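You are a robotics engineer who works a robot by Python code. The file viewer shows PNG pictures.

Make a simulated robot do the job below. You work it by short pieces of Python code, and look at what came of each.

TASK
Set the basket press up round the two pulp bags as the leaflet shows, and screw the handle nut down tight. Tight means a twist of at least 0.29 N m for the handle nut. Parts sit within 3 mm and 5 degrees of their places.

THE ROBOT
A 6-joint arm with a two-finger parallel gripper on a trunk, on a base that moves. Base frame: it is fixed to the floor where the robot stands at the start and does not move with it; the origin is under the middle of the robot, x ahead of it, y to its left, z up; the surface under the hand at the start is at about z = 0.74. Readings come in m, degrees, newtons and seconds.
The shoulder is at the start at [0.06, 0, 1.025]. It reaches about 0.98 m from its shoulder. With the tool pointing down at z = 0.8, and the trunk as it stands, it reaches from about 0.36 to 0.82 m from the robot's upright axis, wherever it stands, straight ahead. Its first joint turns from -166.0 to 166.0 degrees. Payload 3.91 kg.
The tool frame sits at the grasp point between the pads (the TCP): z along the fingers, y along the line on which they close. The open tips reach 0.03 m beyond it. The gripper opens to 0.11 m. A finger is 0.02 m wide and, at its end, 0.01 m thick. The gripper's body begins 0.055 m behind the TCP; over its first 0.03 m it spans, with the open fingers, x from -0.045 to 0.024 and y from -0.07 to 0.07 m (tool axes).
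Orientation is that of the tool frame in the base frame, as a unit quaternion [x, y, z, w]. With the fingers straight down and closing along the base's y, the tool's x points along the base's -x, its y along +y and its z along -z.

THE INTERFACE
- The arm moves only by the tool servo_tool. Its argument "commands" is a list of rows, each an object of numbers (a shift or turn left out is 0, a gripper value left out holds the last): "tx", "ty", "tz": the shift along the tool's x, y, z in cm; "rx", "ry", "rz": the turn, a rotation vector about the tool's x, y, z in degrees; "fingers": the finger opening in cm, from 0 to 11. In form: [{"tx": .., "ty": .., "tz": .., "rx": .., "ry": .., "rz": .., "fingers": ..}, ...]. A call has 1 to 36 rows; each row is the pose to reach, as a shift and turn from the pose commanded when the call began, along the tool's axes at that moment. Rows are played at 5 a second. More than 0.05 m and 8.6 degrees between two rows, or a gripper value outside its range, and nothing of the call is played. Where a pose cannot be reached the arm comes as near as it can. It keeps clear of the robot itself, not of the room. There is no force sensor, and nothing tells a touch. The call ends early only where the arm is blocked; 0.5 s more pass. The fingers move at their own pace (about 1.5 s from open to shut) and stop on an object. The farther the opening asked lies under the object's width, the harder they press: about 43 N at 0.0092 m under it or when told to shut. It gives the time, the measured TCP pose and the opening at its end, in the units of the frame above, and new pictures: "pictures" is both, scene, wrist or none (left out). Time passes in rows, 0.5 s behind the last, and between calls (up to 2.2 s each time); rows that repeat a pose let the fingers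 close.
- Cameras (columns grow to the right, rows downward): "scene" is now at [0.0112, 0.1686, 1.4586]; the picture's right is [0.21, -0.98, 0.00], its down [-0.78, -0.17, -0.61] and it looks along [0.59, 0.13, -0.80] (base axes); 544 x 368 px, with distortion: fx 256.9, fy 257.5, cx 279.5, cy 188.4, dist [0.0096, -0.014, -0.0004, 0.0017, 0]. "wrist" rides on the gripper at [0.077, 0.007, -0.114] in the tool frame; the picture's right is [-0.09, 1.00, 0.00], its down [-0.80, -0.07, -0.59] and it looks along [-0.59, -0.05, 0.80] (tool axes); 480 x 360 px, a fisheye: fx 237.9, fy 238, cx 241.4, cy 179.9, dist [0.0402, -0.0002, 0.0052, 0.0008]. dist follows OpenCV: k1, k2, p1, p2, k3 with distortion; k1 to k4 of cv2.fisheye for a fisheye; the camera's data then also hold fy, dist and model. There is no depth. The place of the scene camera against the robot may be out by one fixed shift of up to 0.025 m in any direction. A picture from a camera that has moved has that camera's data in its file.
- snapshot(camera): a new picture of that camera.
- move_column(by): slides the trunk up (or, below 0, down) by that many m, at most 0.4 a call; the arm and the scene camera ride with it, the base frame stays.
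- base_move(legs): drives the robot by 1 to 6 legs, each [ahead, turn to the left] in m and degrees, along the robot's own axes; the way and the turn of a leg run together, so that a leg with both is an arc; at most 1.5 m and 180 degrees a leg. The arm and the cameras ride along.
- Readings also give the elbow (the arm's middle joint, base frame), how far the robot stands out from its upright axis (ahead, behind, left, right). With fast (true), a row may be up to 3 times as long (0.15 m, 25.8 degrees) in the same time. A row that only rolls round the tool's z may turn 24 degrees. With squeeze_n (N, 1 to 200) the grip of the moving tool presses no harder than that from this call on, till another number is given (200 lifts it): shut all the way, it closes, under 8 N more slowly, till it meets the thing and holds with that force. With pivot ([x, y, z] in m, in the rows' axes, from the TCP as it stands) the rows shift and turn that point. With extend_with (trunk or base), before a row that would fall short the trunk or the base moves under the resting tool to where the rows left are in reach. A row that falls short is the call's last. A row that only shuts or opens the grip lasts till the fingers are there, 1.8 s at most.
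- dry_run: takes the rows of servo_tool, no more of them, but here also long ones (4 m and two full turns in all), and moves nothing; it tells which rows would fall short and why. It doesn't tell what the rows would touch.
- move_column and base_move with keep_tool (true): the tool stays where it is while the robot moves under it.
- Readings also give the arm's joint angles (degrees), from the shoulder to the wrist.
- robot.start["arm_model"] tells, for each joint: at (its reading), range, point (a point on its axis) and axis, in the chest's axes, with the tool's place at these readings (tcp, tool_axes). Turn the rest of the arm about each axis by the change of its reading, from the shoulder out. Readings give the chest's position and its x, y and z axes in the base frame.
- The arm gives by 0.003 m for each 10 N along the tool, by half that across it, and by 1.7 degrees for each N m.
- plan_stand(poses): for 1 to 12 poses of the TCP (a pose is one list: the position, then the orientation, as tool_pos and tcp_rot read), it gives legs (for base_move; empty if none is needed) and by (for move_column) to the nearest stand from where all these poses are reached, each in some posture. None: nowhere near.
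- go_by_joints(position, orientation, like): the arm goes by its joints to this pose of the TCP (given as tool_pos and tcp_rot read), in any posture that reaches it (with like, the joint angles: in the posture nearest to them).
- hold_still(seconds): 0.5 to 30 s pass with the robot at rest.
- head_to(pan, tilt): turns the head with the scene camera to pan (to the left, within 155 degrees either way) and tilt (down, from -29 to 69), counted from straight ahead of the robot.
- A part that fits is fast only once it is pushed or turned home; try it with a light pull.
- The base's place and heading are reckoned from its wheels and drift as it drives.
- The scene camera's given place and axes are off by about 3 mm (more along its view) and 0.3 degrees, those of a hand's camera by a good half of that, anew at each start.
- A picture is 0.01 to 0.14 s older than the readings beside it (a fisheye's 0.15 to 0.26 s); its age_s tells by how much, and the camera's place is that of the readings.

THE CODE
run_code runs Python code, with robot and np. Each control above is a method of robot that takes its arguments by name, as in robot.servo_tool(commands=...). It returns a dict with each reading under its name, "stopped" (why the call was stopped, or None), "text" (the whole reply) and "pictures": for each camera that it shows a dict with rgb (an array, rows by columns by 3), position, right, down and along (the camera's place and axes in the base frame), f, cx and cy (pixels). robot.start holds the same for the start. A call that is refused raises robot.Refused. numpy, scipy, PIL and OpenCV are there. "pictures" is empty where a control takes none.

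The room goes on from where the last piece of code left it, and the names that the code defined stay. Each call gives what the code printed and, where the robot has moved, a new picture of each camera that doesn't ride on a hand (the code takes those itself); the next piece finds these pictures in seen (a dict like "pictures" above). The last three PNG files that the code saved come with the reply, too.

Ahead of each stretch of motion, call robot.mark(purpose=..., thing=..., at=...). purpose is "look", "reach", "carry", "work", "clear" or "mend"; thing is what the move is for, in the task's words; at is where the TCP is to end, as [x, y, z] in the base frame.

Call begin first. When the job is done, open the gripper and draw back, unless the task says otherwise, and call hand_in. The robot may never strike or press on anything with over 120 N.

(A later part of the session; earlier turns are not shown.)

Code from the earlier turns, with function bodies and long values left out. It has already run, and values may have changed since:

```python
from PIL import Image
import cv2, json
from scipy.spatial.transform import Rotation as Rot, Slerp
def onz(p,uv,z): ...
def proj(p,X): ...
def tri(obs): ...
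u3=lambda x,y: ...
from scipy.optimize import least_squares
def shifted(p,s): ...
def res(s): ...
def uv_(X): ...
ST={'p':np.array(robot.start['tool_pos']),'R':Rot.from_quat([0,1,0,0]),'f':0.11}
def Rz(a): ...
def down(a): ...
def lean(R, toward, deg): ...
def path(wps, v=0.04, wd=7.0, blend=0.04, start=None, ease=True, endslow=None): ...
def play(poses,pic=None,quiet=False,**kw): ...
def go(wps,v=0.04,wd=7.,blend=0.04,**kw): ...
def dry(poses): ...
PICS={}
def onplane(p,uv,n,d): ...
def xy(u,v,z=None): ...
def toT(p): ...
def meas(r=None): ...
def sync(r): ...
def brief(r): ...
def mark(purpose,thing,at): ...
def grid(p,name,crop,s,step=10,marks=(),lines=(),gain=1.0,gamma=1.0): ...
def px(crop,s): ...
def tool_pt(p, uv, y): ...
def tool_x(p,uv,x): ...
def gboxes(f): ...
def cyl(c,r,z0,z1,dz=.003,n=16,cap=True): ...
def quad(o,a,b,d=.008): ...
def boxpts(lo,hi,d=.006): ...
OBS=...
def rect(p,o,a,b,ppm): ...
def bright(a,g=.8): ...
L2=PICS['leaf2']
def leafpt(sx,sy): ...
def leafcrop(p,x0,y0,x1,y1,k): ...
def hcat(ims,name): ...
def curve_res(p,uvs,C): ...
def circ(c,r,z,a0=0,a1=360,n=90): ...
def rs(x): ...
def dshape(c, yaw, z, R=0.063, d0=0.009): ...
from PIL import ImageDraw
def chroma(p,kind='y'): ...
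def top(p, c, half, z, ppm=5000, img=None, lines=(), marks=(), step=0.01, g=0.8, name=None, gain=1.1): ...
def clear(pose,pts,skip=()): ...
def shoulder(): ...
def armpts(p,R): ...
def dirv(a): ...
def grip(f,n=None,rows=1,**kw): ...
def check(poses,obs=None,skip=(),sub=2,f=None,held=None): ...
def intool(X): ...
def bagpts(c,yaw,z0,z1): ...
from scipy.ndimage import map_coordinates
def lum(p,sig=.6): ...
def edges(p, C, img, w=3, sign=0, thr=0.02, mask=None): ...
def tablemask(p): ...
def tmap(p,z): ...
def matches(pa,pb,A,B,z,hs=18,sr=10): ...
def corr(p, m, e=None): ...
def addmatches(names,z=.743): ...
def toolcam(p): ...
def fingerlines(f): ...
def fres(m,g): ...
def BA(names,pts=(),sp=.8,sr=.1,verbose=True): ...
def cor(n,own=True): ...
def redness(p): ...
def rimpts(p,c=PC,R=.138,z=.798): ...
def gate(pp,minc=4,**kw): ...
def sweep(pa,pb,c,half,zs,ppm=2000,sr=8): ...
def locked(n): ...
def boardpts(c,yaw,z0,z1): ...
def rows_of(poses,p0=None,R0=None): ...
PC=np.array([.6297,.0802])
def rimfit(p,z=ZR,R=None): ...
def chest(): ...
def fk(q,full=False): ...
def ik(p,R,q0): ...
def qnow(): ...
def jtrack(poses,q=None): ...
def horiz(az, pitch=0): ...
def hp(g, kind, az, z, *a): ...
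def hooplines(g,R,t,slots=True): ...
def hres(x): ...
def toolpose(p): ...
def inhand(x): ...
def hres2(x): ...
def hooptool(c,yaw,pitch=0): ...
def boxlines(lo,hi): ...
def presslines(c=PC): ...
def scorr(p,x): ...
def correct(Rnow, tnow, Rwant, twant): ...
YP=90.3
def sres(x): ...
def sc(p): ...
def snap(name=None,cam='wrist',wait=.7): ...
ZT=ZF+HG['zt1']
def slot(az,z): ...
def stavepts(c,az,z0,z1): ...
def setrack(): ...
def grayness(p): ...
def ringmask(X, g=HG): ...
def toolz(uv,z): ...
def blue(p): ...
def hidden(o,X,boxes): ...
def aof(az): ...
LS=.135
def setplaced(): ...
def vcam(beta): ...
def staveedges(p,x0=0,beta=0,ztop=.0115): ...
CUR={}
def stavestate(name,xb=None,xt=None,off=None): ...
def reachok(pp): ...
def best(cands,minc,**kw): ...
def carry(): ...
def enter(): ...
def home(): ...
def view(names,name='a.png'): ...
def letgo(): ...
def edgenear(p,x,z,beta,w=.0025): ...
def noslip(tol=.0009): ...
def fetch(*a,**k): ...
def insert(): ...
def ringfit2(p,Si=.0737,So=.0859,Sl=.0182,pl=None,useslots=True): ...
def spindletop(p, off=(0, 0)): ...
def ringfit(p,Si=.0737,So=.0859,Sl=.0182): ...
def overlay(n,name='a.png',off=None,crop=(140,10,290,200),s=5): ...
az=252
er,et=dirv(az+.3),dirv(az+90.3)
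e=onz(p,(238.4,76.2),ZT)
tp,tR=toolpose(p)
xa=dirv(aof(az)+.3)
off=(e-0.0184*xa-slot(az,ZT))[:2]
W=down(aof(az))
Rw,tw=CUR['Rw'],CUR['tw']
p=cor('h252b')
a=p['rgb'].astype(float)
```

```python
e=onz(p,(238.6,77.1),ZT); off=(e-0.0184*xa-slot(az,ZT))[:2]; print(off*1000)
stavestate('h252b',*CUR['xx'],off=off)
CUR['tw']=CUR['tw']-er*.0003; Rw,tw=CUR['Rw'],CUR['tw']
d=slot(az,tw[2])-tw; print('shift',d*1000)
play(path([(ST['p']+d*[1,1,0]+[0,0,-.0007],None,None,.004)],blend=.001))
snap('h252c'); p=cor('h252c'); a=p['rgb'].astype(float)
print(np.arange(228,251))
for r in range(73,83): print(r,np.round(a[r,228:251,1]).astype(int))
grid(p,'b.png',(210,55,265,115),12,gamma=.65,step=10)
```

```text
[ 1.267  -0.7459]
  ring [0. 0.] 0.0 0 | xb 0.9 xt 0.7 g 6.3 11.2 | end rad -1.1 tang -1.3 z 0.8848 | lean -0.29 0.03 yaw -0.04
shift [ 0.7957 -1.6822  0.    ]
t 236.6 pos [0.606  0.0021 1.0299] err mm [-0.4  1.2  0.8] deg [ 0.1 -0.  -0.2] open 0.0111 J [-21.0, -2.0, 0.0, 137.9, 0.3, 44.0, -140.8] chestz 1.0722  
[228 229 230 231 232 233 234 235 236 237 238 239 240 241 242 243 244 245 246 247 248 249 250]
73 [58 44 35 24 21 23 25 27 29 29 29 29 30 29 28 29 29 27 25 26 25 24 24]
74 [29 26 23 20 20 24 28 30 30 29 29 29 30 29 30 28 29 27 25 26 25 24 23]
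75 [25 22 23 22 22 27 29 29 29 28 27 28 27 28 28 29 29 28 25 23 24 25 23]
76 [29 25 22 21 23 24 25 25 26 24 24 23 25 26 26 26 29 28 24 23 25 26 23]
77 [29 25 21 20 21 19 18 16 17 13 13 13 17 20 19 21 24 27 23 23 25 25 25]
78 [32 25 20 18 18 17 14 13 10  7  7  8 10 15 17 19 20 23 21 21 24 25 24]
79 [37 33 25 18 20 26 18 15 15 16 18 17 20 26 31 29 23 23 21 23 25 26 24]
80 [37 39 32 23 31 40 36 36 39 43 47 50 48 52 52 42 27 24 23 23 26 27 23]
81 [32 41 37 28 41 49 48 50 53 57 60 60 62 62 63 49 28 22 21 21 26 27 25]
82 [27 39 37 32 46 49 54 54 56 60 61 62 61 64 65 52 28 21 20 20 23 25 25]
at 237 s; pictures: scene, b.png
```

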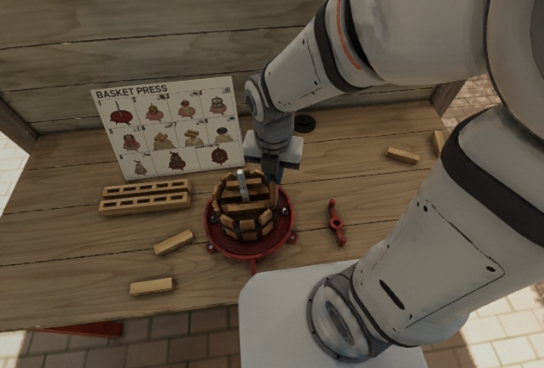

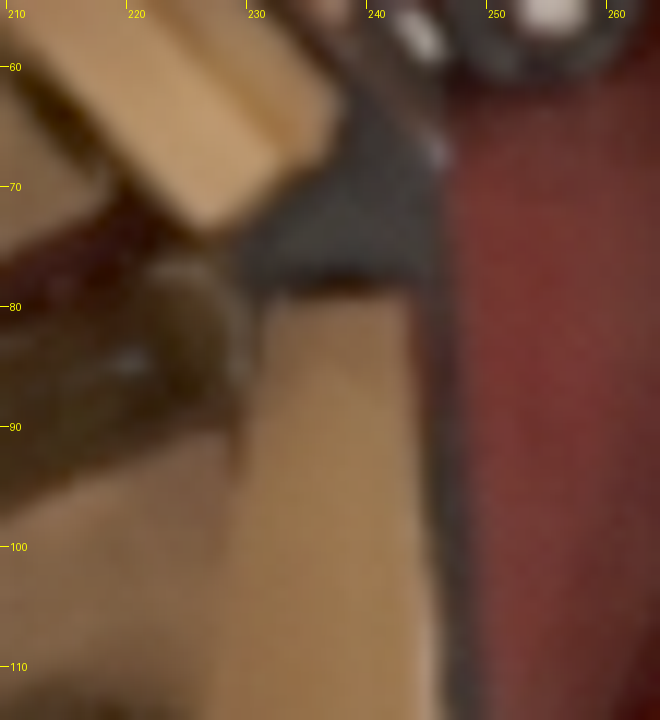

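```python
def reg(n1,n2,box):
    x0,y0,x1,y1=box
    A=cv2.GaussianBlur(PICS[n1]['rgb'].astype(np.float32).mean(2),(0,0),.8)[y0:y1,x0:x1]; B=cv2.GaussianBlur(PICS[n2]['rgb'].astype(np.float32).mean(2),(0,0),.8)[y0:y1,x0:x1]
    M=np.eye(2,3,dtype=np.float32); cc,M=cv2.findTransformECC(A,B,M,cv2.MOTION_TRANSLATION,(3,100,1e-5),None,1); return np.round(M[:,2],2),round(cc,3)
for i in range(4): snap('h252d%d'%i)
for n in ['h252c']+['h252d%d'%i for i in range(4)]:
    print(n,reg('h252b',n,(195,25,270,72)),reg('h252b',n,(330,0,380,100)),reg('h252b',n,(200,135,280,200)),PICS[n].get('age_s'))
avg=dict(PICS['h252d0']); avg['rgb']=np.mean([PICS['h252d%d'%i]['rgb'] for i in range(4)],0).astype(np.uint8)
grid(avg,'b.png',(210,55,265,115),12,gamma=.55,step=10)
a=avg['rgb'].astype(float)
print(np.arange(228,251))
for r in range(73,90): print(r,np.round(a[r,228:251,1]).astype(int))
```

```text
h252c (array([0.3 , 0.93], dtype=float32), 0.967) (array([0.08, 0.62], dtype=float32), 0.996) (array([0.  , 0.29], dtype=float32), 0.987) 0.216
h252d0 (array([0.33, 0.93], dtype=float32), 0.967) (array([0.08, 0.63], dtype=float32), 0.996) (array([0.02, 0.32], dtype=float32), 0.987) 0.216
h252d1 (array([0.31, 0.93], dtype=float32), 0.967) (array([0.08, 0.61], dtype=float32), 0.996) (array([0.01, 0.3 ], dtype=float32), 0.987) 0.216
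h252d2 (array([0.31, 0.93], dtype=float32), 0.967) (array([0.08, 0.6 ], dtype=float32), 0.996) (array([0.01, 0.28], dtype=float32), 0.987) 0.216
h252d3 (array([0.31, 0.93], dtype=float32), 0.967) (array([0.08, 0.6 ], dtype=float32), 0.996) (array([0.01, 0.31], dtype=float32), 0.987) 0.216
[228 229 230 231 232 233 234 235 236 237 238 239 240 241 242 243 244 245 246 247 248 249 250]
73 [59 45 36 25 20 22 24 27 28 28 28 29 29 29 28 28 29 28 25 26 26 25 25]
74 [31 25 23 20 18 23 27 29 29 27 27 27 29 30 29 29 29 28 25 25 25 24 24]
75 [25 23 21 22 23 25 28 29 29 27 27 27 27 28 29 29 29 27 23 23 25 24 24]
76 [29 26 21 21 22 24 23 25 24 24 23 23 23 25 25 26 29 29 23 23 25 24 23]
77 [29 25 21 20 21 20 18 17 15 13 12 13 16 19 20 21 24 27 22 23 25 25 24]
78 [33 25 20 17 18 17 14 12 10  8  7  7 10 16 19 20 21 24 19 21 24 26 24]
79 [37 33 24 18 20 25 19 16 16 15 17 18 20 27 31 28 24 24 22 22 25 25 24]
80 [37 40 32 23 31 41 36 36 39 43 47 48 49 53 53 42 28 23 20 21 26 26 23]
81 [31 41 37 27 40 48 47 50 54 57 60 61 62 63 64 50 28 22 19 20 24 25 24]
82 [27 38 37 31 45 49 51 53 56 59 61 62 63 65 65 52 28 21 18 19 23 25 23]
83 [24 37 37 32 47 50 53 54 57 60 61 62 63 65 65 52 27 20 19 18 23 26 23]
84 [24 40 39 33 47 50 52 56 59 61 62 63 64 66 66 52 28 20 17 17 23 25 24]
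85 [24 42 42 35 47 50 53 58 63 66 65 64 64 67 68 56 31 20 16 17 21 26 24]
86 [22 35 40 42 48 52 56 61 67 69 70 68 67 69 69 60 38 21 16 16 22 25 24]
87 [21 26 38 47 52 55 59 64 69 71 73 74 72 71 70 63 42 22 16 17 21 25 24]
88 [21 24 35 49 54 58 63 68 70 72 74 76 76 74 73 66 46 22 16 18 22 24 24]
89 [21 21 34 50 57 62 66 68 71 73 75 77 78 77 77 67 45 21 18 19 22 23 24]
at 237 s; pictures: b.png
```

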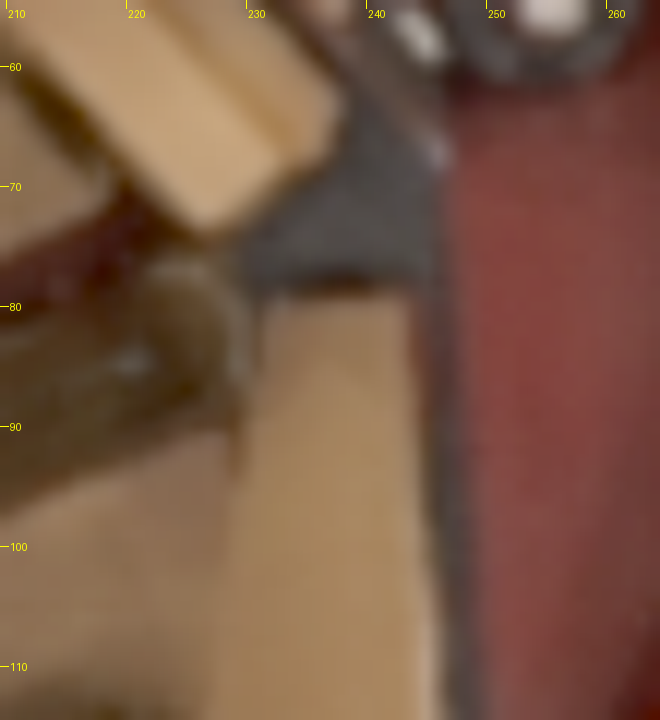

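```python
def gap(n,rows=range(84,100)):
    a=PICS[n]['rgb'].astype(float); o=[]
    for r in rows:
        c=a[r,:,0]-a[r,:,2]; g=a[r,:,1]
        # stave right edge: steepest fall of green; ring outer edge: rise of red-blue
        k=np.arange(240,250); dg=g[k]-g[k+1]; i=dg.argmax(); w=np.maximum(dg,0)*(abs(np.arange(len(k))-i)<=1); xs=(k+.5)@w/w.sum()
        k=np.arange(int(xs)+2,256); rr=a[r,:,0]; dr=rr[k+1]-rr[k]; i=dr.argmax(); w=np.maximum(dr,0)*(abs(np.arange(len(k))-i)<=2); xo=(k+.5)@w/w.sum()
        o.append((xs,xo))
    o=np.array(o); return np.round(o.mean(0),2), round((o[:,1]-o[:,0]).mean(),2)
for n in PICS:
    if n[0] in 'he' and n[1:].lstrip('-')[:1].isdigit() and PICS[n]['rgb'].shape[1]==480 and n[1:].rstrip('bcd').lstrip('-') in('72','108','252','36','0'):
        try: print(n,gap(n))
        except Exception as ex: print(n,'x')
hcat([grid(PICS[n],None,(215,60,260,120),6,gamma=.55,step=10) for n in ('e-72','e108','e72','h252c') if n in PICS],'a.png')
```

```text
h36 (array([246.02, 250.89]), np.float64(4.87))
e36 (array([245.91, 253.22]), np.float64(7.31))
h0 (array([244.54, 249.55]), np.float64(5.01))
e0 (array([245.  , 253.01]), np.float64(8.02))
h-36 (array([244.47, 249.52]), np.float64(5.05))
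e-36 (array([244.56, 250.88]), np.float64(6.32))
h-72 (array([244.64, 248.58]), np.float64(3.94))
e-72 (array([245.05, 251.97]), np.float64(6.92))
h108 (array([244.92, 249.93]), np.float64(5.02))
e108 (array([244.99, 249.33]), np.float64(4.34))
h252 (array([244.18, 248.94]), np.float64(4.76))
h252b (array([244.31, 248.68]), np.float64(4.37))
h252c (array([244.22, 248.71]), np.float64(4.49))
at 237 s; pictures: a.png
```

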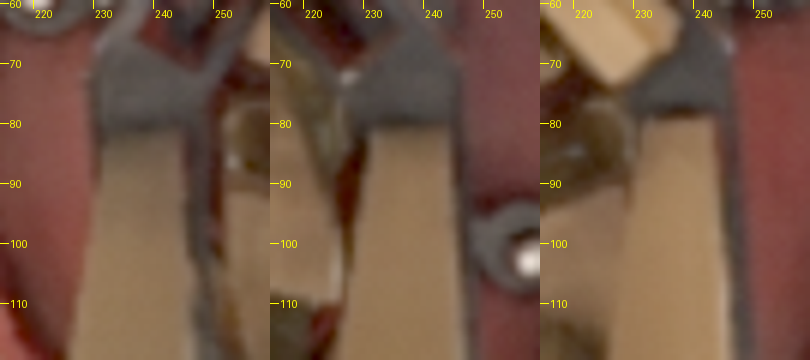

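```python
play(path([(ST['p']+er*.0013+et*.0002,None,None,.004)],blend=.001))
snap('h252e'); print(reg('h252c','h252e',(195,25,270,72)),reg('h252c','h252e',(330,0,380,100)),gap('h252e'))
hcat([grid(PICS[n],None,(215,60,260,120),7,gamma=.55,step=10) for n in ('e108','h252c','h252e')],'a.png')
```

```text
t 237.1 pos [0.6053 0.0005 1.0307] err mm [-0.9  0.9  1.6] deg [ 0.  -0.1 -0.2] open 0.0111 J [-20.8, -2.0, 0.0, 138.0, 0.3, 44.0, -141.0] chestz 1.0722  
(array([-1.25,  0.38], dtype=float32), 0.958) (array([-0.6 ,  0.35], dtype=float32), 0.987) (array([244.36, 247.74]), np.float64(3.38))
at 237 s; pictures: scene, a.png
```

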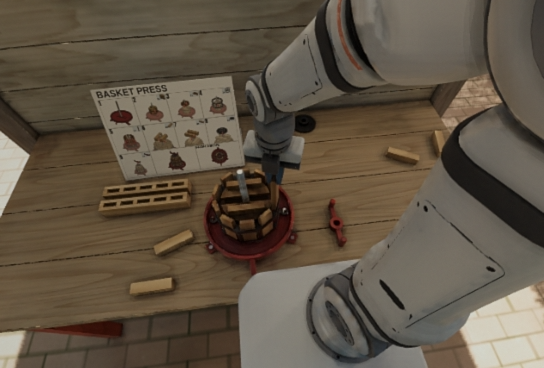

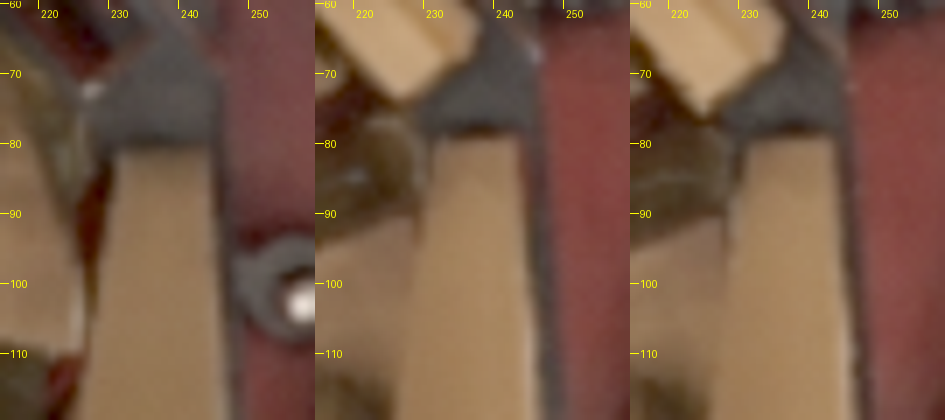

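```python
play(path([(ST['p']+[0,0,-.014],None,None,.006)],blend=.001))
snap('e252'); print(noslip()); stavestate('e252',*CUR['xx'])
hcat([grid(PICS[n],None,(205,50,270,200),4,gamma=.55,step=10) for n in ('h252e','e252')],'a.png')
```

```text
t 238.2 pos [0.6044 0.0007 1.0169] err mm [-1.8  1.1  1.8] deg [ 0.2 -0.1 -0.2] open 0.0111 J [-20.8, -0.4, 0.0, 139.1, 0.5, 41.2, -141.2] chestz 1.0722  
  top edges moved [-0.   0.3]
True
  ring [0. 0.] 0.0 0 | xb 0.9 xt 0.5 g 3.5 8.8 | end rad 1.0 tang -0.1 z 0.8690 | lean -0.30 -0.00 yaw -0.03
at 238 s; pictures: scene, a.png
```

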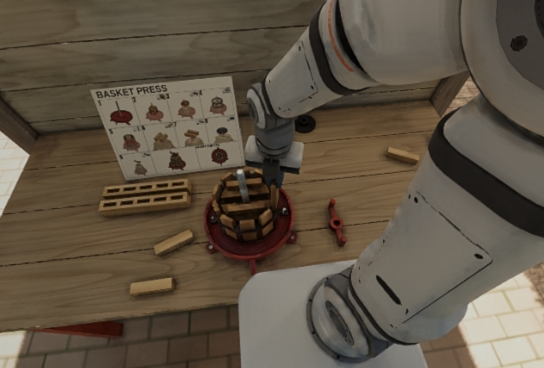

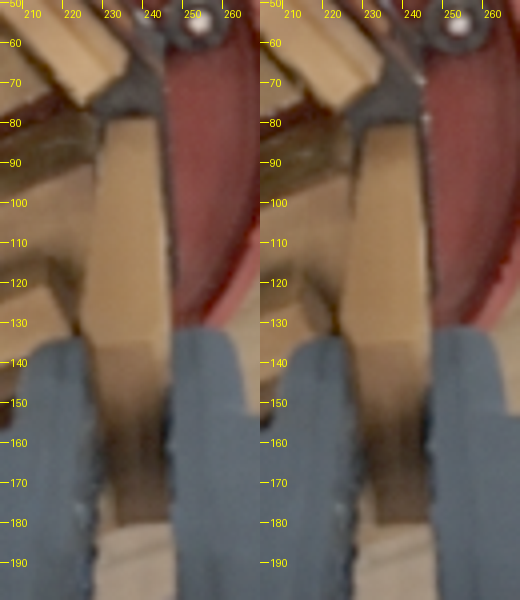

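```python
CUR['tw']=slot(252,.870)+er*.0002
home(); print(noslip()); view(['e252','f252'])
```

```text
t 240.5 pos [0.6055 0.001  0.9262] err mm [-1.   0.5  0.6] deg [ 0.1 -0.   0. ] open 0.0111 J [-21.0, 12.8, 0.0, 143.4, 0.2, 23.8, -140.9] chestz 1.0723  
  ring [0. 0.] 0.0 0 | xb 0.9 xt 0.5 g 1.3 3.1 | end rad 0.8 tang 0.4 z 0.7798 | lean -0.00 0.03 yaw 0.12
  top edges moved [-0.1  0.4]
True
at 240 s; pictures: scene, a.png
```

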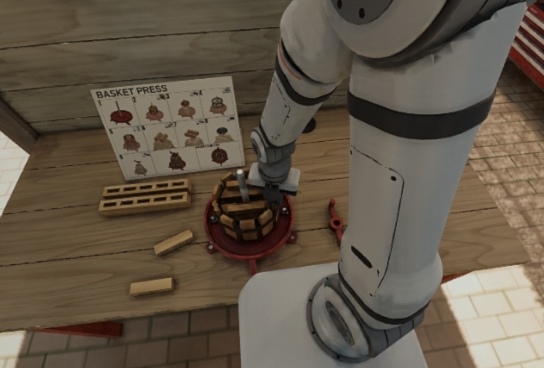

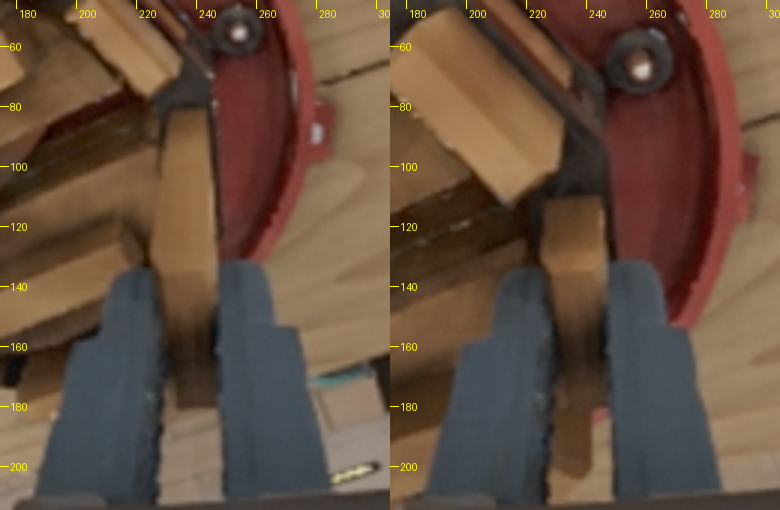

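```python
letgo()
print(list(PICS))
```

```text
t 241.1 pos [0.6064 0.0013 0.9258] err mm [-0.1  0.7  0.2] deg [ 0.1 -0.   0. ] open 0.018 J [-20.9, 12.9, 0.0, 143.5, 0.2, 23.7, -141.0] chestz 1.0722  
['col', 'w2', 'leaf1', 'leaf2', 'bag1a', 'bag1b', 'bag1c', 'bag1d', 's_bag1d', 'bag1e', 'bag1f', 'bag1g', 'bag2a', 's_bag1', 'bag2c', 'bag2d', 'bag2e', 'bag2f', 's_bag2', 'h1a', 'h1b', 'h1c', 'h1d', 'h1e', 'h1f', 'h1g', 'h2a', 'h2c', 'h2d', 'h2e', 'h2f', 'hoopA', 's_boards', 'hoopB', 'hoopC', 'hoopD', 'hoopE', 's_hoopE', 'hoopF', 's_hoopF', 'hoopG', 's_hoopG', 'hoopH', 'hoopI', 'rack0', 's_rack0', 'st0b', 'st0c', 'st0d', 'st0e', 's_st0e', 'st0f', 'st0g', 'st0h', 'st0i', 'g36', 'h36', 'e36', 'f36', 'r36', 'g0', 'h0', 'e0', 'f0', 'r0', 'g-36', 'h-36', 'e-36', 'f-36', 'r-36', 'g-72', 'h-72', 'e-72', 'f-72', 'r-72', 'g108', 'h108', 'e108', 'f108', 'r108', 'g144', 'h144', 'e144', 'f144', 'r144', 'g180', 'h180', 'e180', 'f180', 'r180', 'g216', 'h216', 'e216', 'e216b', 's216', 'h216b', 'h216c', 'f216', 'r216', 'g252', 'h252', 'h252b', 'h252c', 'h252d0', 'h252d1', 'h252d2', 'h252d3', 'h252e', 'e252', 'f252', 'r252']
at 241 s; pictures: scene
```

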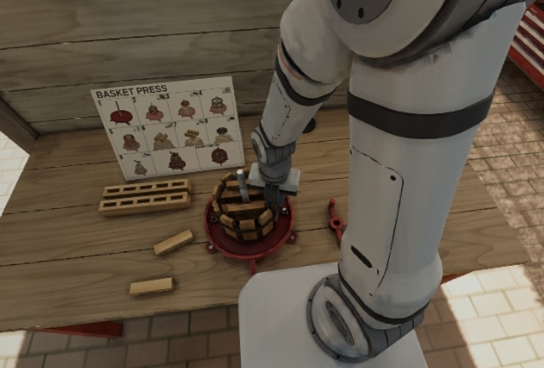

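```python
def asim(a): return a if isinstance(a,Image.Image) else Image.fromarray(a)
im=asim(leafcrop(L2,0,0,1560,800,.8)); print(im.size); im.save('a.png')
hcat([asim(leafcrop(L2,450,190,740,440,2.2)),asim(leafcrop(L2,850,180,1140,440,2.2))],'b.png')
hcat([asim(leafcrop(L2,1200,180,1500,440,2.2)),asim(leafcrop(L2,1150,470,1420,760,2.4))],'c.png')
```

```text
(1248, 639)
at 241 s; pictures: a.png, b.png, c.png
```

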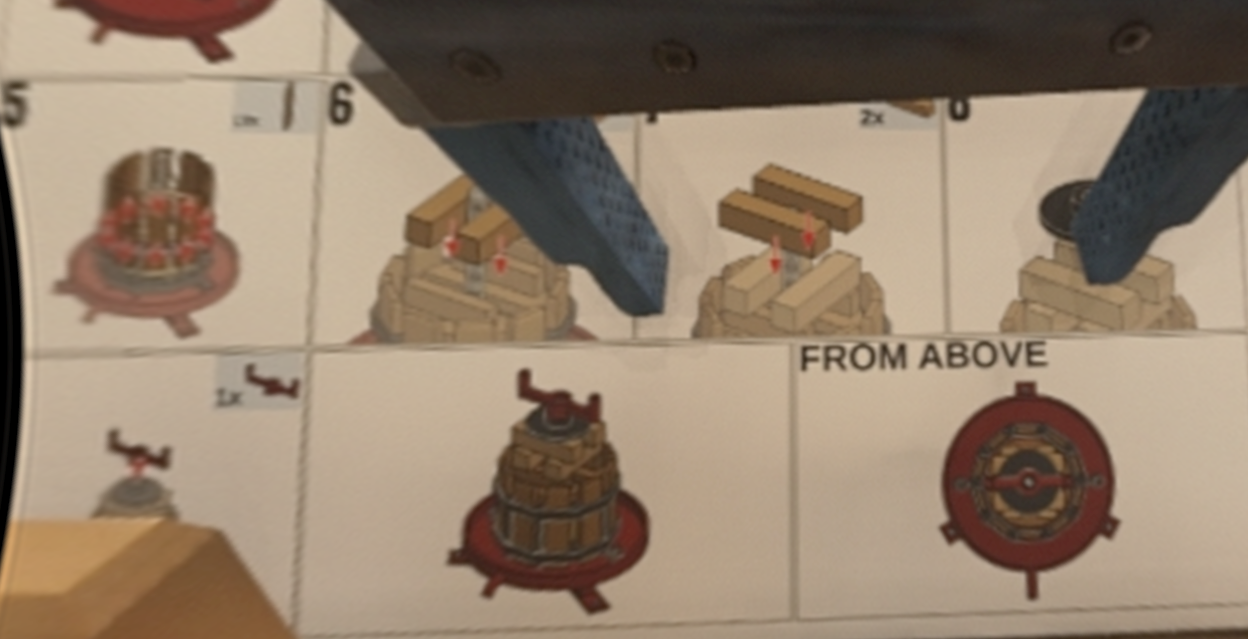

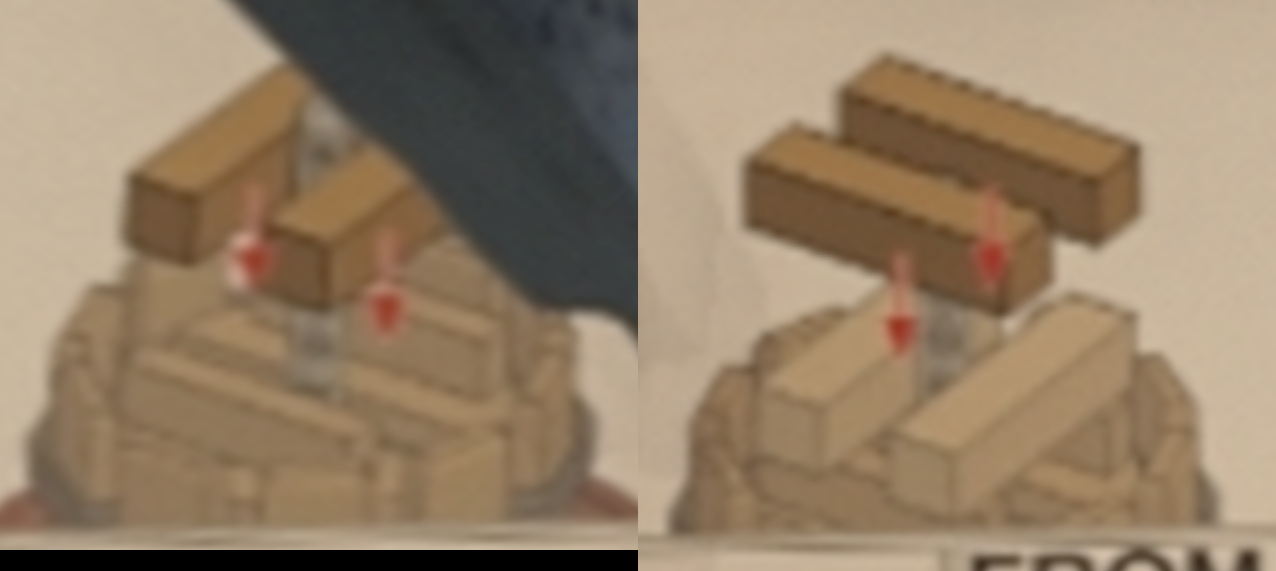

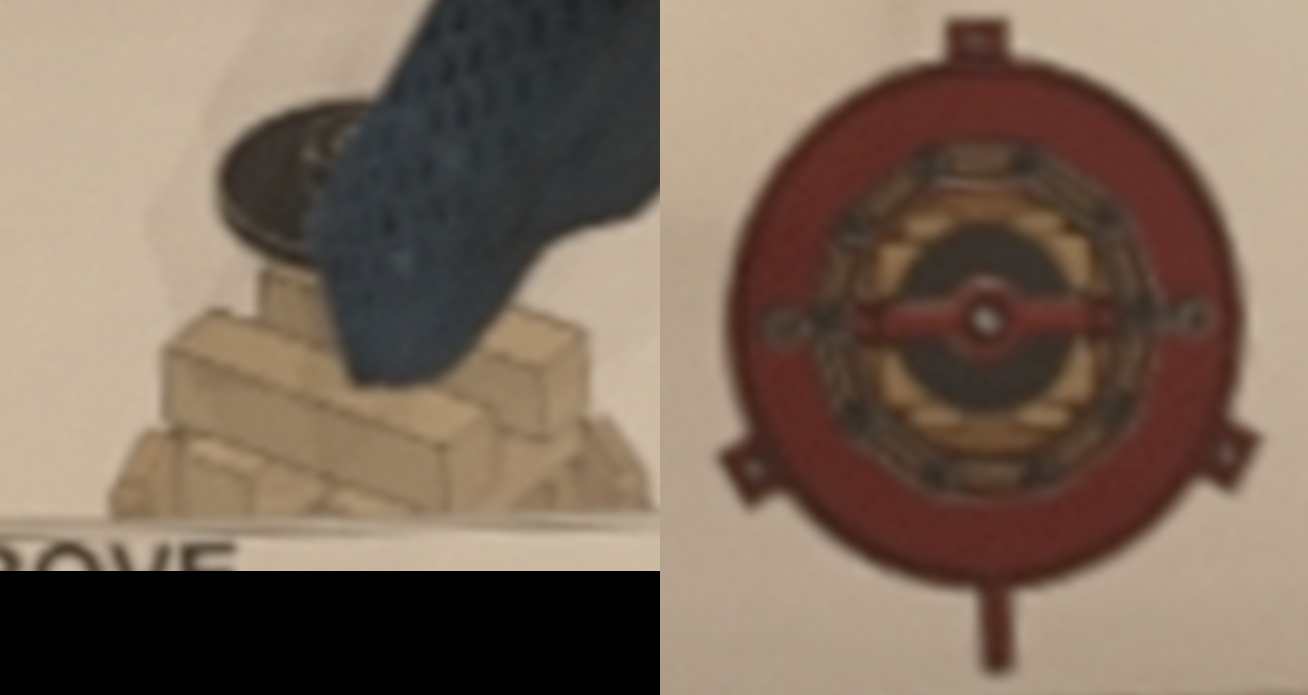

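```python
def lg(x0,y0,x1,y1,k,name,lines=(),step=10,p=None):
    im=asim(leafcrop(p or L2,x0,y0,x1,y1,k)); d=ImageDraw.Draw(im)
    for x in range(x0,x1,step): d.line([((x-x0)*k,0),((x-x0)*k,8)],fill='blue'); d.text(((x-x0)*k+2,8),str(x),fill='blue')
    for y in range(y0,y1,step): d.line([(0,(y-y0)*k),(8,(y-y0)*k)],fill='blue'); d.text((10,(y-y0)*k-5),str(y),fill='blue')
    for l in lines: d.line([((q[0]-x0)*k,(q[1]-y0)*k) for q in l],fill='cyan')
    im.save(name); return im
lg(880,190,1100,430,4.5,'a.png')
print(proj(L2,np.array([leafpt(880,190),leafpt(1100,430)])))
```

```text
[[306.5275 191.8826]
 [236.7836 115.4684]]
at 241 s; pictures: a.png
```

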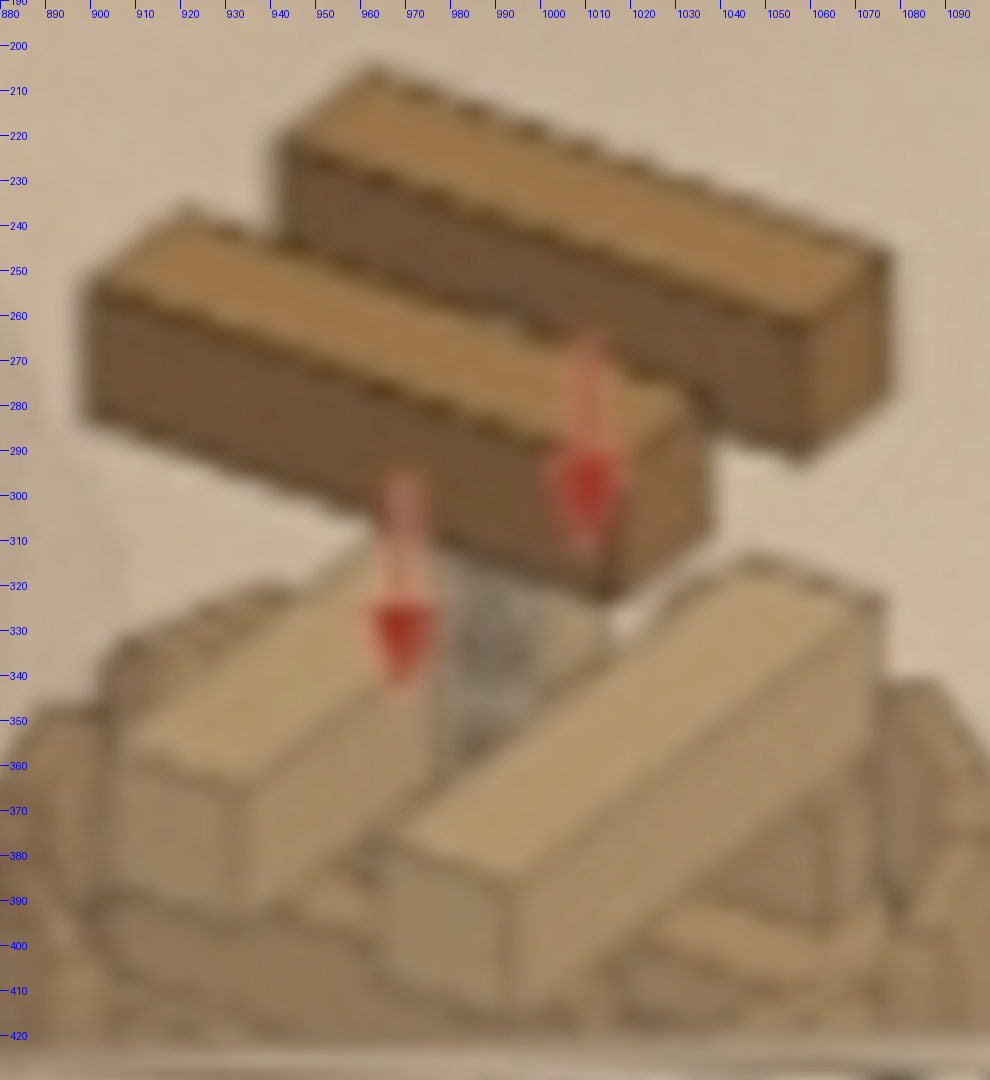

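```python
k7=4.5; I7=np.array(asim(leafcrop(L2,880,190,1100,430,k7))).astype(np.float32)
# model in units of block length; X along the upper blocks, Y along the lower ones
def m7(x):
    W_,H_,pl,pu,lift=x[:5]; h=.5; zu=H_+lift
    P=dict(A1=(-h,pu+W_/2,zu+H_),A2=(-h,pu-W_/2,zu+H_),A3=(h,pu-W_/2,zu+H_),A4=(h,pu+W_/2,zu+H_),A2b=(-h,pu-W_/2,zu),A3b=(h,pu-W_/2,zu),A4b=(h,pu+W_/2,zu),
      B1=(-h,-pu+W_/2,zu+H_),B2=(-h,-pu-W_/2,zu+H_),B3=(h,-pu-W_/2,zu+H_),B4=(h,-pu+W_/2,zu+H_),B2b=(-h,-pu-W_/2,zu),B3b=(h,-pu-W_/2,zu),B4b=(h,-pu+W_/2,zu),
      C1=(-pl-W_/2,h,H_),C2=(-pl-W_/2,-h,H_),C3=(-pl+W_/2,-h,H_),C4=(-pl+W_/2,h,H_),C2b=(-pl-W_/2,-h,0),C3b=(-pl+W_/2,-h,0),
      D1=(pl-W_/2,h,H_),D2=(pl-W_/2,-h,H_),D3=(pl+W_/2,-h,H_),D4=(pl+W_/2,h,H_),D2b=(pl-W_/2,-h,0),D3b=(pl+W_/2,-h,0),D4b=(pl+W_/2,h,0))
    az,el,s,ox,oy,asp,sh,ro,inv=x[5:]
    r=np.array([np.cos(az),np.sin(az),0]); f=np.array([-np.sin(az)*np.cos(el),np.cos(az)*np.cos(el),-np.sin(el)]); d=np.cross(f,r)
    o={}
    for k,v in P.items():
        v=np.array(v)-[0,0,.5]; w=1+inv*(v@f); a,b=s*(v@r)/w,s*(v@d)/w; o[k]=np.array([ox+a+sh*b,oy+asp*b+ro*a])
    return o
obs7=dict(A1=(372,66),A2=(277,143),A3=(800,325),A4=(890,255),A3b=(802,462),A4b=(892,393),B1=(190,208),B2=(85,288),B2b=(86,415),B3b=(610,603),B4b=(713,527),C2=(118,750),C3=(238,792),C3b=(238,925),D2=(388,838),D3=(512,882),D3b=(512,1015),D1=(750,555),D4=(885,603))
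x0=np.array([.25,.25,.26,.26,.5,.61,.5,640,490,550,1,0,0,0.])
def res7(x): m=m7(x); return np.r_[np.concatenate([m[k]-v for k,v in obs7.items()]),(x[10]-1)*100,x[11]*100,x[12]*100]
o=least_squares(res7,x0,x_scale=[.01]*7+[10]*3+[.01]*4); print(np.round(o.x,4),o.fun.std())
E7=[('A1','A2',0,1),('A2','A3',0,1),('A3','A4',0,1),('A1','A4',0,1),('A3','A3b',0,1),('A4','A4b',0,1),('A3b','A4b',0,1),('A2','A2b',0,.7),('A2b','A3b',.85,1),('B1','B2',0,1),('B2','B3',0,.85),('B1','B4',0,.65),('B2','B2b',0,1),('B2b','B3b',0,.5),('B2b','B3b',.7,1),('B3b','B4b',0,1),('B4','B4b',.3,1),
 ('C2','C3',0,1),('C3','C3b',0,1),('C2','C2b',0,1),('C3','C4',0,.3),('C2','C1',0,.6),('D2','D3',0,1),('D3','D3b',0,1),('D2','D2b',0,1),('D3','D4',0,1),('D2','D1',0,.55),('D1','D4',0,1),('D4','D4b',0,.7),('D3b','D4b',0,.8)]
G7=cv2.GaussianBlur(I7.mean(2),(0,0),2)
x=o.x
for it in range(3):
    m=m7(x); D=[]
    for a,b,t0,t1 in E7:
        e=m[b]-m[a]; n=np.array([-e[1],e[0]])/np.linalg.norm(e); Ln=np.linalg.norm(e)*(t1-t0)
        nseg=max(1,int(Ln/130)); tt=np.linspace(t0,t1,nseg+1)
        for i in range(nseg):
            ts=np.linspace(tt[i],tt[i+1],40)[5:-5]; s=np.arange(-30,30.1,1.); P=m[a]+ts[:,None,None]*e+s[None,:,None]*n
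            pr=map_coordinates(G7,[P[...,1],P[...,0]],order=1).mean(0)
            from scipy.special import erf
            f_=lambda y: y[1]+(y[2]-y[1])*.5*(1+erf((s-y[0])/8/1.414))-y[3]*np.exp(-.5*((s-y[0])/8)**2)-pr
            y=least_squares(f_,[0,pr[0],pr[-1],10],bounds=([-14,0,0,2],[14,255,255,120])).x
            D.append((a,b,ts.mean(),m[a]+ts.mean()*e+y[0]*n,n))
    def r2(x): m=m7(x); return np.r_[[ (m[a]+t*(m[b]-m[a])-q)@n for a,b,t,q,n in D],(x[10]-1)*50,x[11]*50,x[12]*50]
    o=least_squares(r2,x,x_scale=[.01]*7+[10]*3+[.01]*4,loss='soft_l1',f_scale=2); x=o.x; print(np.round(x,4),o.fun.std())
print('sd',np.round(np.sqrt(np.diag(np.linalg.inv(o.jac.T@o.jac)))*o.fun.std(),4))
m=m7(x); im=Image.fromarray(I7.astype(np.uint8)); d=ImageDraw.Draw(im)
for a,b,t0,t1 in E7: d.line([tuple(m[a]+t0*(m[b]-m[a])),tuple(m[a]+t1*(m[b]-m[a]))],fill='cyan')
im.save('a.png')
```

```text
[  0.251    0.2445   0.2582   0.2505   0.4939   0.624    0.5521 641.9222 494.8947 533.4319   1.0025   0.012   -0.0253  -0.009 ] 3.5535231905311253
[  0.2492   0.2547   0.2539   0.2531   0.4804   0.6167   0.5534 649.2809 493.6842 536.6329   0.9966   0.0123  -0.019    0.0064] 2.2401260856166525
[  0.2496   0.2565   0.2531   0.2535   0.4793   0.6158   0.5549 650.4446 493.4649 537.2293   0.9946   0.0108  -0.0184   0.0105] 2.6201611158415345
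[  0.2499   0.2566   0.2529   0.2536   0.4788   0.6158   0.5549 650.6821 493.3601 537.0717   0.995    0.0099  -0.0182   0.0107] 2.642335388667412
sd [ 0.0034  0.0195  0.0024  0.003   0.0359  0.0089  0.0342  3.0684  1.1014 20.7142  0.0533  0.0063  0.0056  0.0124]
at 241 s; pictures: a.png
```

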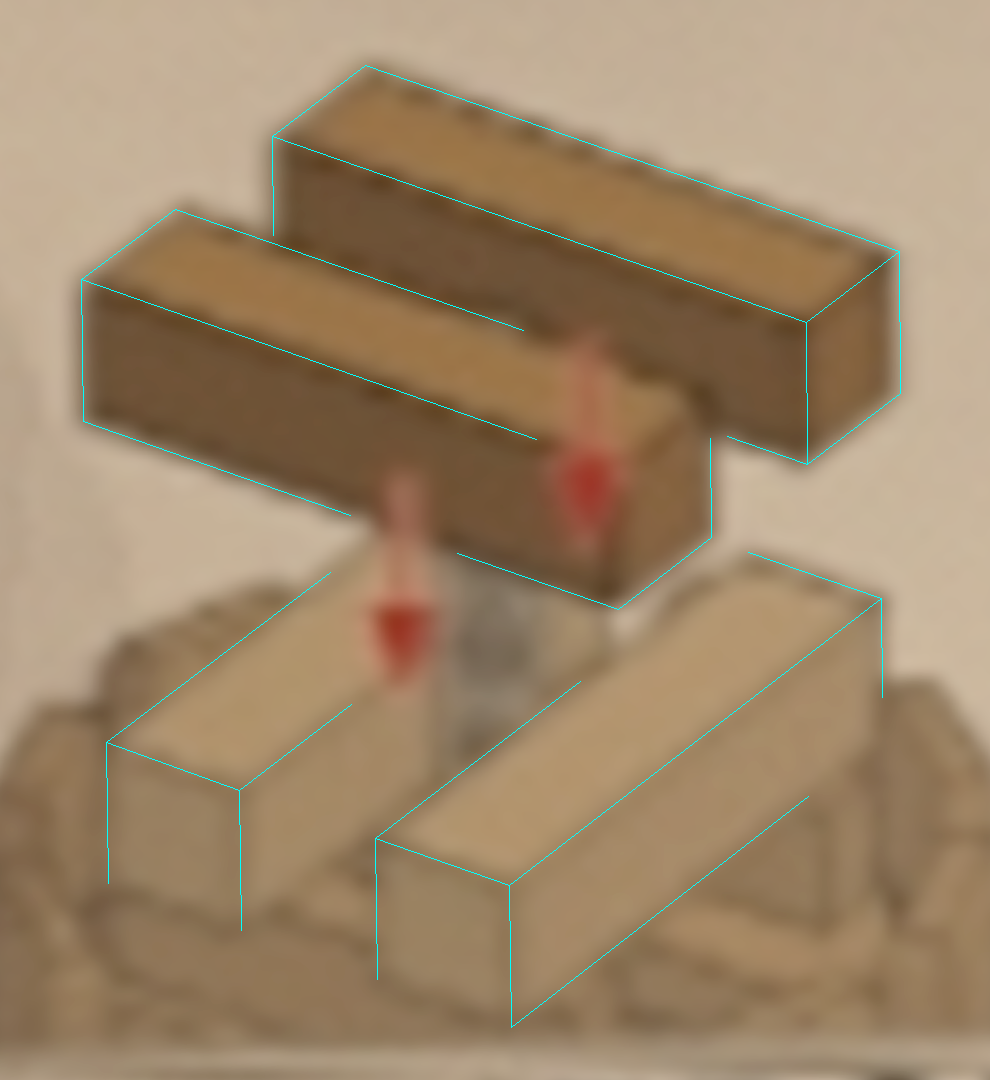

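```python
BL0={'b1':(.582,.3126,.755),'b2':(.477,.355,.755),'b3':(.835,-.49,.755),'b4':(.85,-.645,.755),'w':(1.04,-.16,.75),'n':(.585,-.185,.76)}
def wristpics(): return [n for n in PICS if PICS[n]['rgb'].shape[1]==480]
for k,c in BL0.items():
    L=[]
    for n in wristpics():
        p=cor(n); q=proj(p,np.array(c)); d=np.linalg.norm(np.array(c)-p['position'])
        if 15<q[0]<465 and 12<q[1]<190 and (np.array(c)-p['position'])@p['along']>0: L.append((round(d,2),n,tuple(np.round(q).astype(int).tolist())))
    print(k,sorted(L)[:9])
snap('s_st',cam='scene'); S=sc(PICS['s_st'])
hcat([top(S,(.53,.33),.11,.767,2500,step=.02),top(S,(.84,-.57),.14,.767,2000,step=.02)],'a.png')
```

```text
b1 [(np.float64(0.28), 'g0', (367, 51)), (np.float64(0.29), 'st0b', (364, 98)), (np.float64(0.29), 'st0c', (364, 98)), (np.float64(0.29), 'st0d', (364, 98)), (np.float64(0.31), 'g-36', (409, 49)), (np.float64(0.32), 'g36', (402, 105)), (np.float64(0.33), 'f108', (361, 105)), (np.float64(0.33), 'r108', (361, 106)), (np.float64(0.37), 'st0g', (162, 174))]
b2 [(np.float64(0.34), 'g-72', (441, 52)), (np.float64(0.34), 'g144', (447, 17)), (np.float64(0.35), 'g0', (434, 92)), (np.float64(0.36), 'f108', (417, 44)), (np.float64(0.36), 'r108', (416, 45)), (np.float64(0.36), 'st0b', (426, 131)), (np.float64(0.36), 'st0c', (426, 131)), (np.float64(0.36), 'st0d', (426, 131)), (np.float64(0.38), 'g-36', (464, 91))]
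b3 [(np.float64(0.17), 'h1b', (351, 38)), (np.float64(0.17), 'h1c', (351, 38)), (np.float64(0.24), 'h1a', (315, 41)), (np.float64(0.51), 'hoopA', (290, 188)), (np.float64(0.67), 'h-72', (16, 127))]
b4 []
w [(np.float64(0.36), 'bag1a', (323, 187)), (np.float64(0.5), 'r-36', (24, 150)), (np.float64(0.51), 'f-36', (24, 150)), (np.float64(0.52), 'leaf2', (36, 141)), (np.float64(0.56), 'e-36', (51, 129)), (np.float64(0.58), 'h-36', (57, 122)), (np.float64(0.59), 'w2', (90, 56)), (np.float64(0.65), 'leaf1', (66, 56)), (np.float64(0.7), 'h144', (19, 141))]
n [(np.float64(0.33), 'f252', (389, 59)), (np.float64(0.33), 'r-72', (94, 13)), (np.float64(0.33), 'r252', (388, 59)), (np.float64(0.41), 'e252', (359, 49)), (np.float64(0.42), 'h252b', (356, 48)), (np.float64(0.42), 'h252c', (355, 48)), (np.float64(0.42), 'h252d0', (355, 48)), (np.float64(0.42), 'h252d1', (355, 48)), (np.float64(0.42), 'h252d2', (355, 48))]
at 241 s; pictures: a.png
```

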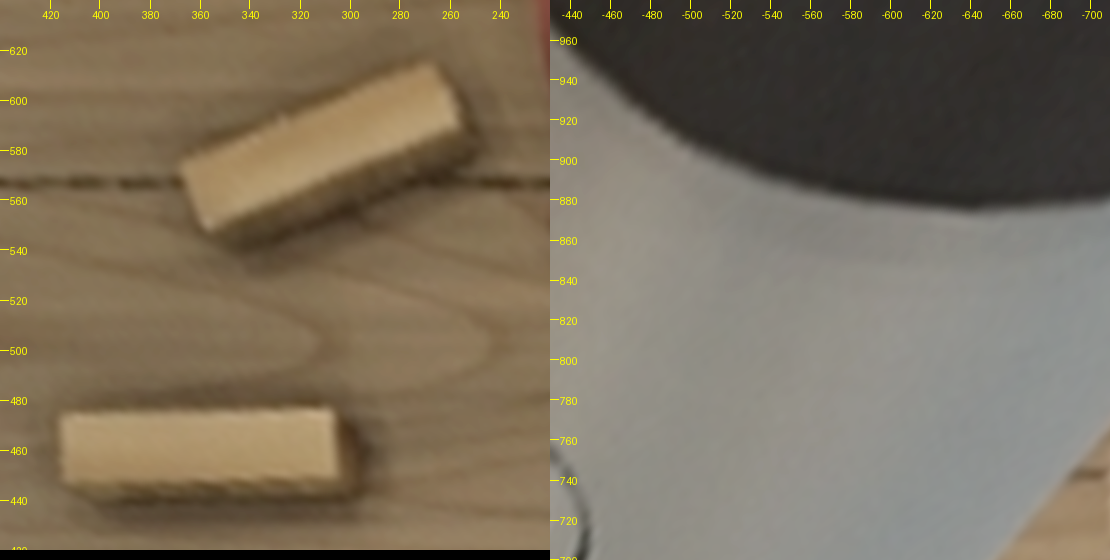

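```python
print([n for n in PICS if PICS[n]['rgb'].shape[1]!=480])
hcat([top(sc(PICS['s_rack0']),(.84,-.57),.14,.767,2000,step=.02),top(cor('h1a'),(.83,-.5),.075,.767,3700,step=.02)],'a.png')
hcat([top(cor('g0'),(.58,.31),.075,.767,3700,step=.02),top(cor('st0c'),(.58,.31),.075,.767,3700,step=.02)],'b.png')
hcat([top(cor('f108'),(.465,.36),.075,.767,3700,step=.02),top(cor('st0c'),(.465,.36),.075,.767,3700,step=.02)],'c.png')
```

```text
['s_bag1d', 's_bag1', 's_bag2', 's_boards', 's_hoopE', 's_hoopF', 's_hoopG', 's_rack0', 's_st0e', 's216', 's_st']
at 241 s; pictures: a.png, b.png, c.png
```

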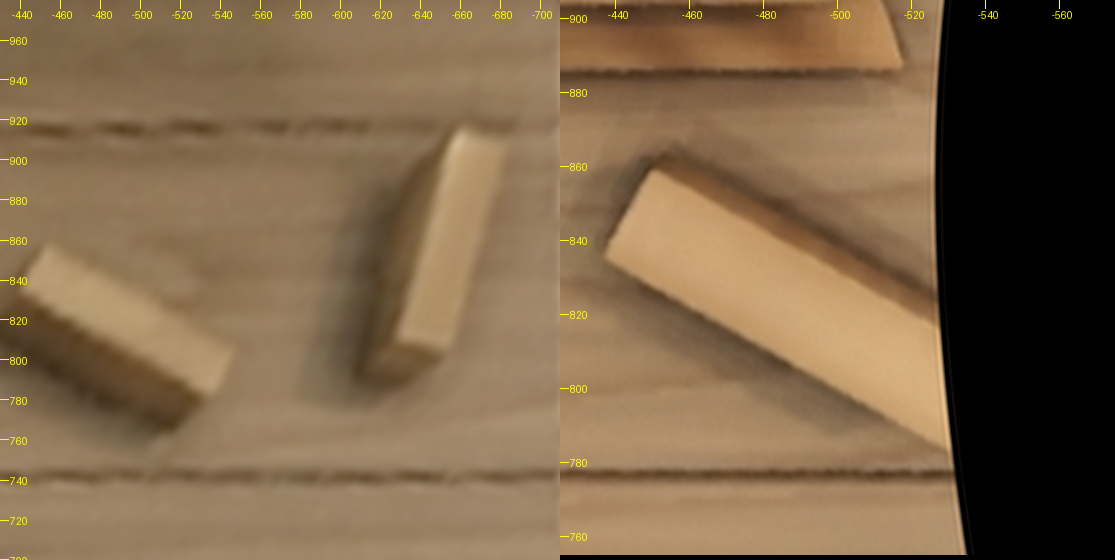

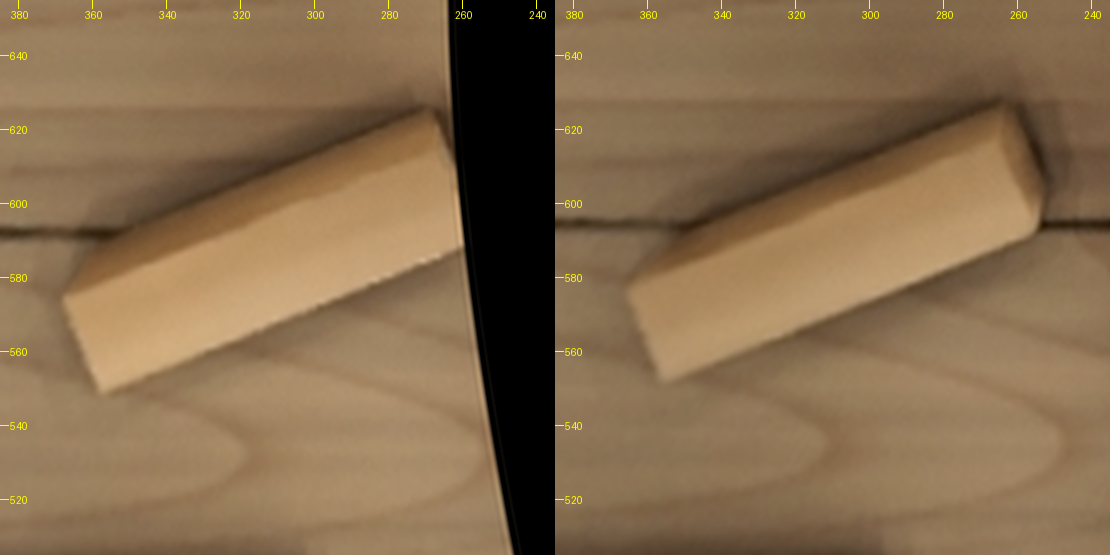

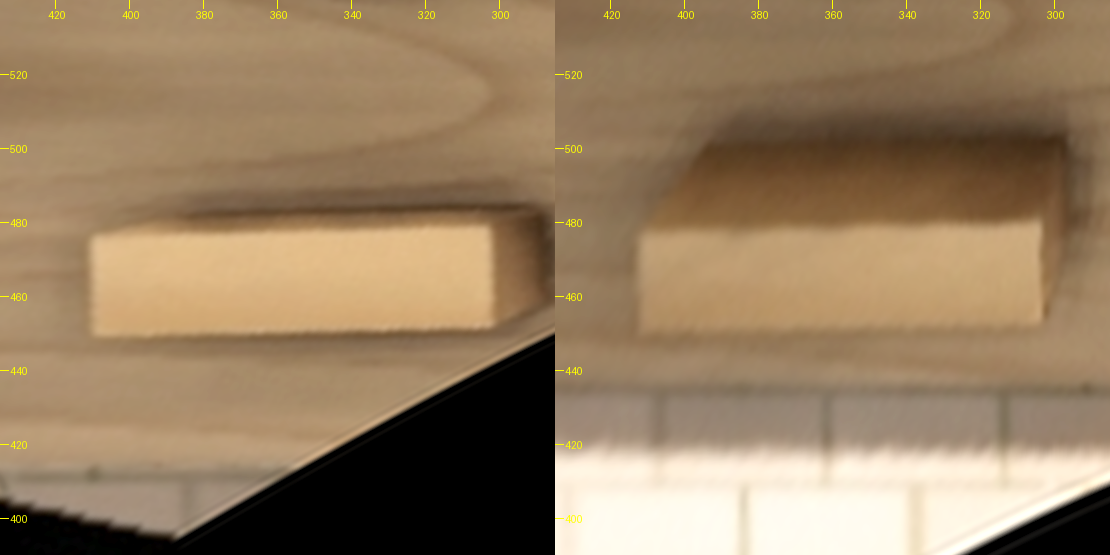

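```python
BLL,BLW,BLP=.1085,.027,.0276
BK={'b1':((.5826,.312),112.2),'b2':((.4645,.358),91.4),'b3':((.8208,-.4915),240.65),'b4':((.860,-.657),344.2)}
def blockpts(c,a,z0,d=.004): return Rz(a).apply(boxpts((-BLL/2,-BLW/2,0),(BLL/2,BLW/2,BLW),d))+np.r_[c[:2],z0]
for k,(c,a) in BK.items(): OBS[k]=blockpts(np.array(c),a,.74)
OBS['nut']=boxpts((.51,-.21,.74),(.66,-.16,.80))
ZB1,ZB2=.915,.942
def blockplace(key):
    y=YP-90
    return {'b3':(PC+BLP*dirv(y-90)[:2],180+y,ZB1),'b1':(PC+BLP*dirv(y+90)[:2],180+y,ZB1),'b2':(PC+BLP*dirv(y+180)[:2],90+y,ZB2),'b4':(PC+BLP*dirv(y)[:2],90+y,ZB2)}[key]
def bpose(c,a,z0,s,lam): return np.r_[np.array(c)-s*dirv(a)[:2],z0+.036],lean(down(a),a+180,lam)
PAR={'b3':(.032,8),'b1':(.032,8),'b2':(.030,5),'b4':(.030,5)}
q=qnow(); print(q)
for k in('b3','b1','b2','b4'):
    s,lam=PAR[k]; G,Rg=bpose(*BK[k],.74,s,lam); c,a,z=blockplace(k); Pp,Rp=bpose(c,a,z,s,lam)
    out=[]
    for X,R_,aa in((G,Rg,BK[k][1]),(Pp,Rp,a)):
        azm=np.degrees(np.arctan2(X[1]+.113,X[0]-.319)); j6=(azm-(aa-180)+180)%360-180
        out.append(np.round(ik(X,R_,[-azm,20,100,0,50,j6]),0))
    print(k,out,{n:(round(clear((Pp,Rp,.035),OBS[n])[0]*1000,1),clear((Pp,Rp,.035),OBS[n])[1]) for n in('spindle','placed','board1','board2')})
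```

```text
[ -20.9   12.9  143.5    0.2   23.7 -141. ]
b3 [array([ 32.,  59.,  82., -13.,  39., -82.]), array([-23.,  19., 126.,   5.,  42.,  20.])] {'spindle': (7.4, 'rail'), 'placed': (10.5, 'tip-'), 'board1': (4.9, 'tip+'), 'board2': (41.9, 'tip+')}
b1 [array([-52.,  47., 115.,  27.,  16.,  95.]), array([-30.,  22., 122.,   6.,  43.,  26.])] {'spindle': (7.4, 'rail'), 'placed': (10.3, 'tip+'), 'board1': (4.9, 'tip+'), 'board2': (41.7, 'tip+')}
b2 [array([-70.,  45., 119.,   9.,  11., 151.]), array([-27.,   6., 140.,   8.,  32., 110.])] {'spindle': (8.9, 'tip+'), 'placed': (31.7, 'tip-'), 'board1': (43.7, 'tip+'), 'board2': (32.3, 'tip-')}
b4 [array([ 48.,  74.,  49.,   3.,  53., 147.]), array([-23.,  12., 132.,   8.,  35., 106.])] {'spindle': (8.9, 'tip-'), 'placed': (31.7, 'tip+'), 'board1': (32.3, 'tip+'), 'board2': (43.9, 'tip-')}
at 241 s; pictures: none, as the robot has not moved
```

```python
def slerp(R0,R1,t): return R0*Rot.from_rotvec((R0.inv()*R1).as_rotvec()*t)
BC={}
key='b3'; s,lam=PAR[key]; G,Rg=bpose(*BK[key],.74,s,lam); P0,R0=ST['p'].copy(),ST['R']
pp=path([(P0+[0,0,.05],None,None,.025),(np.array([.74,-.25,.93]),slerp(R0,Rg,.55),.05),(G+[0,0,.06],Rg,.05),(G,Rg,.05,.022)],blend=[.014,.1,.025],v=.046,wd=8.2)
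print(len(pp),reachok(pp),check(pp,obs=['spindle','placed','board1','board2','nut','b3','b4','table','wall']),dry(pp))
```

```text
19 True {'spindle': (16.3, 'rail', 0), 'placed': (-0.2, 'tip-', 0), 'board1': (19.4, 'tip-', 0), 'board2': (8.4, 'tip-', 0), 'b3': (11.5, 'tip+', 18), 'table': (5.0, 'tip+', 18)} every row is in reach
at 241 s; pictures: scene
```

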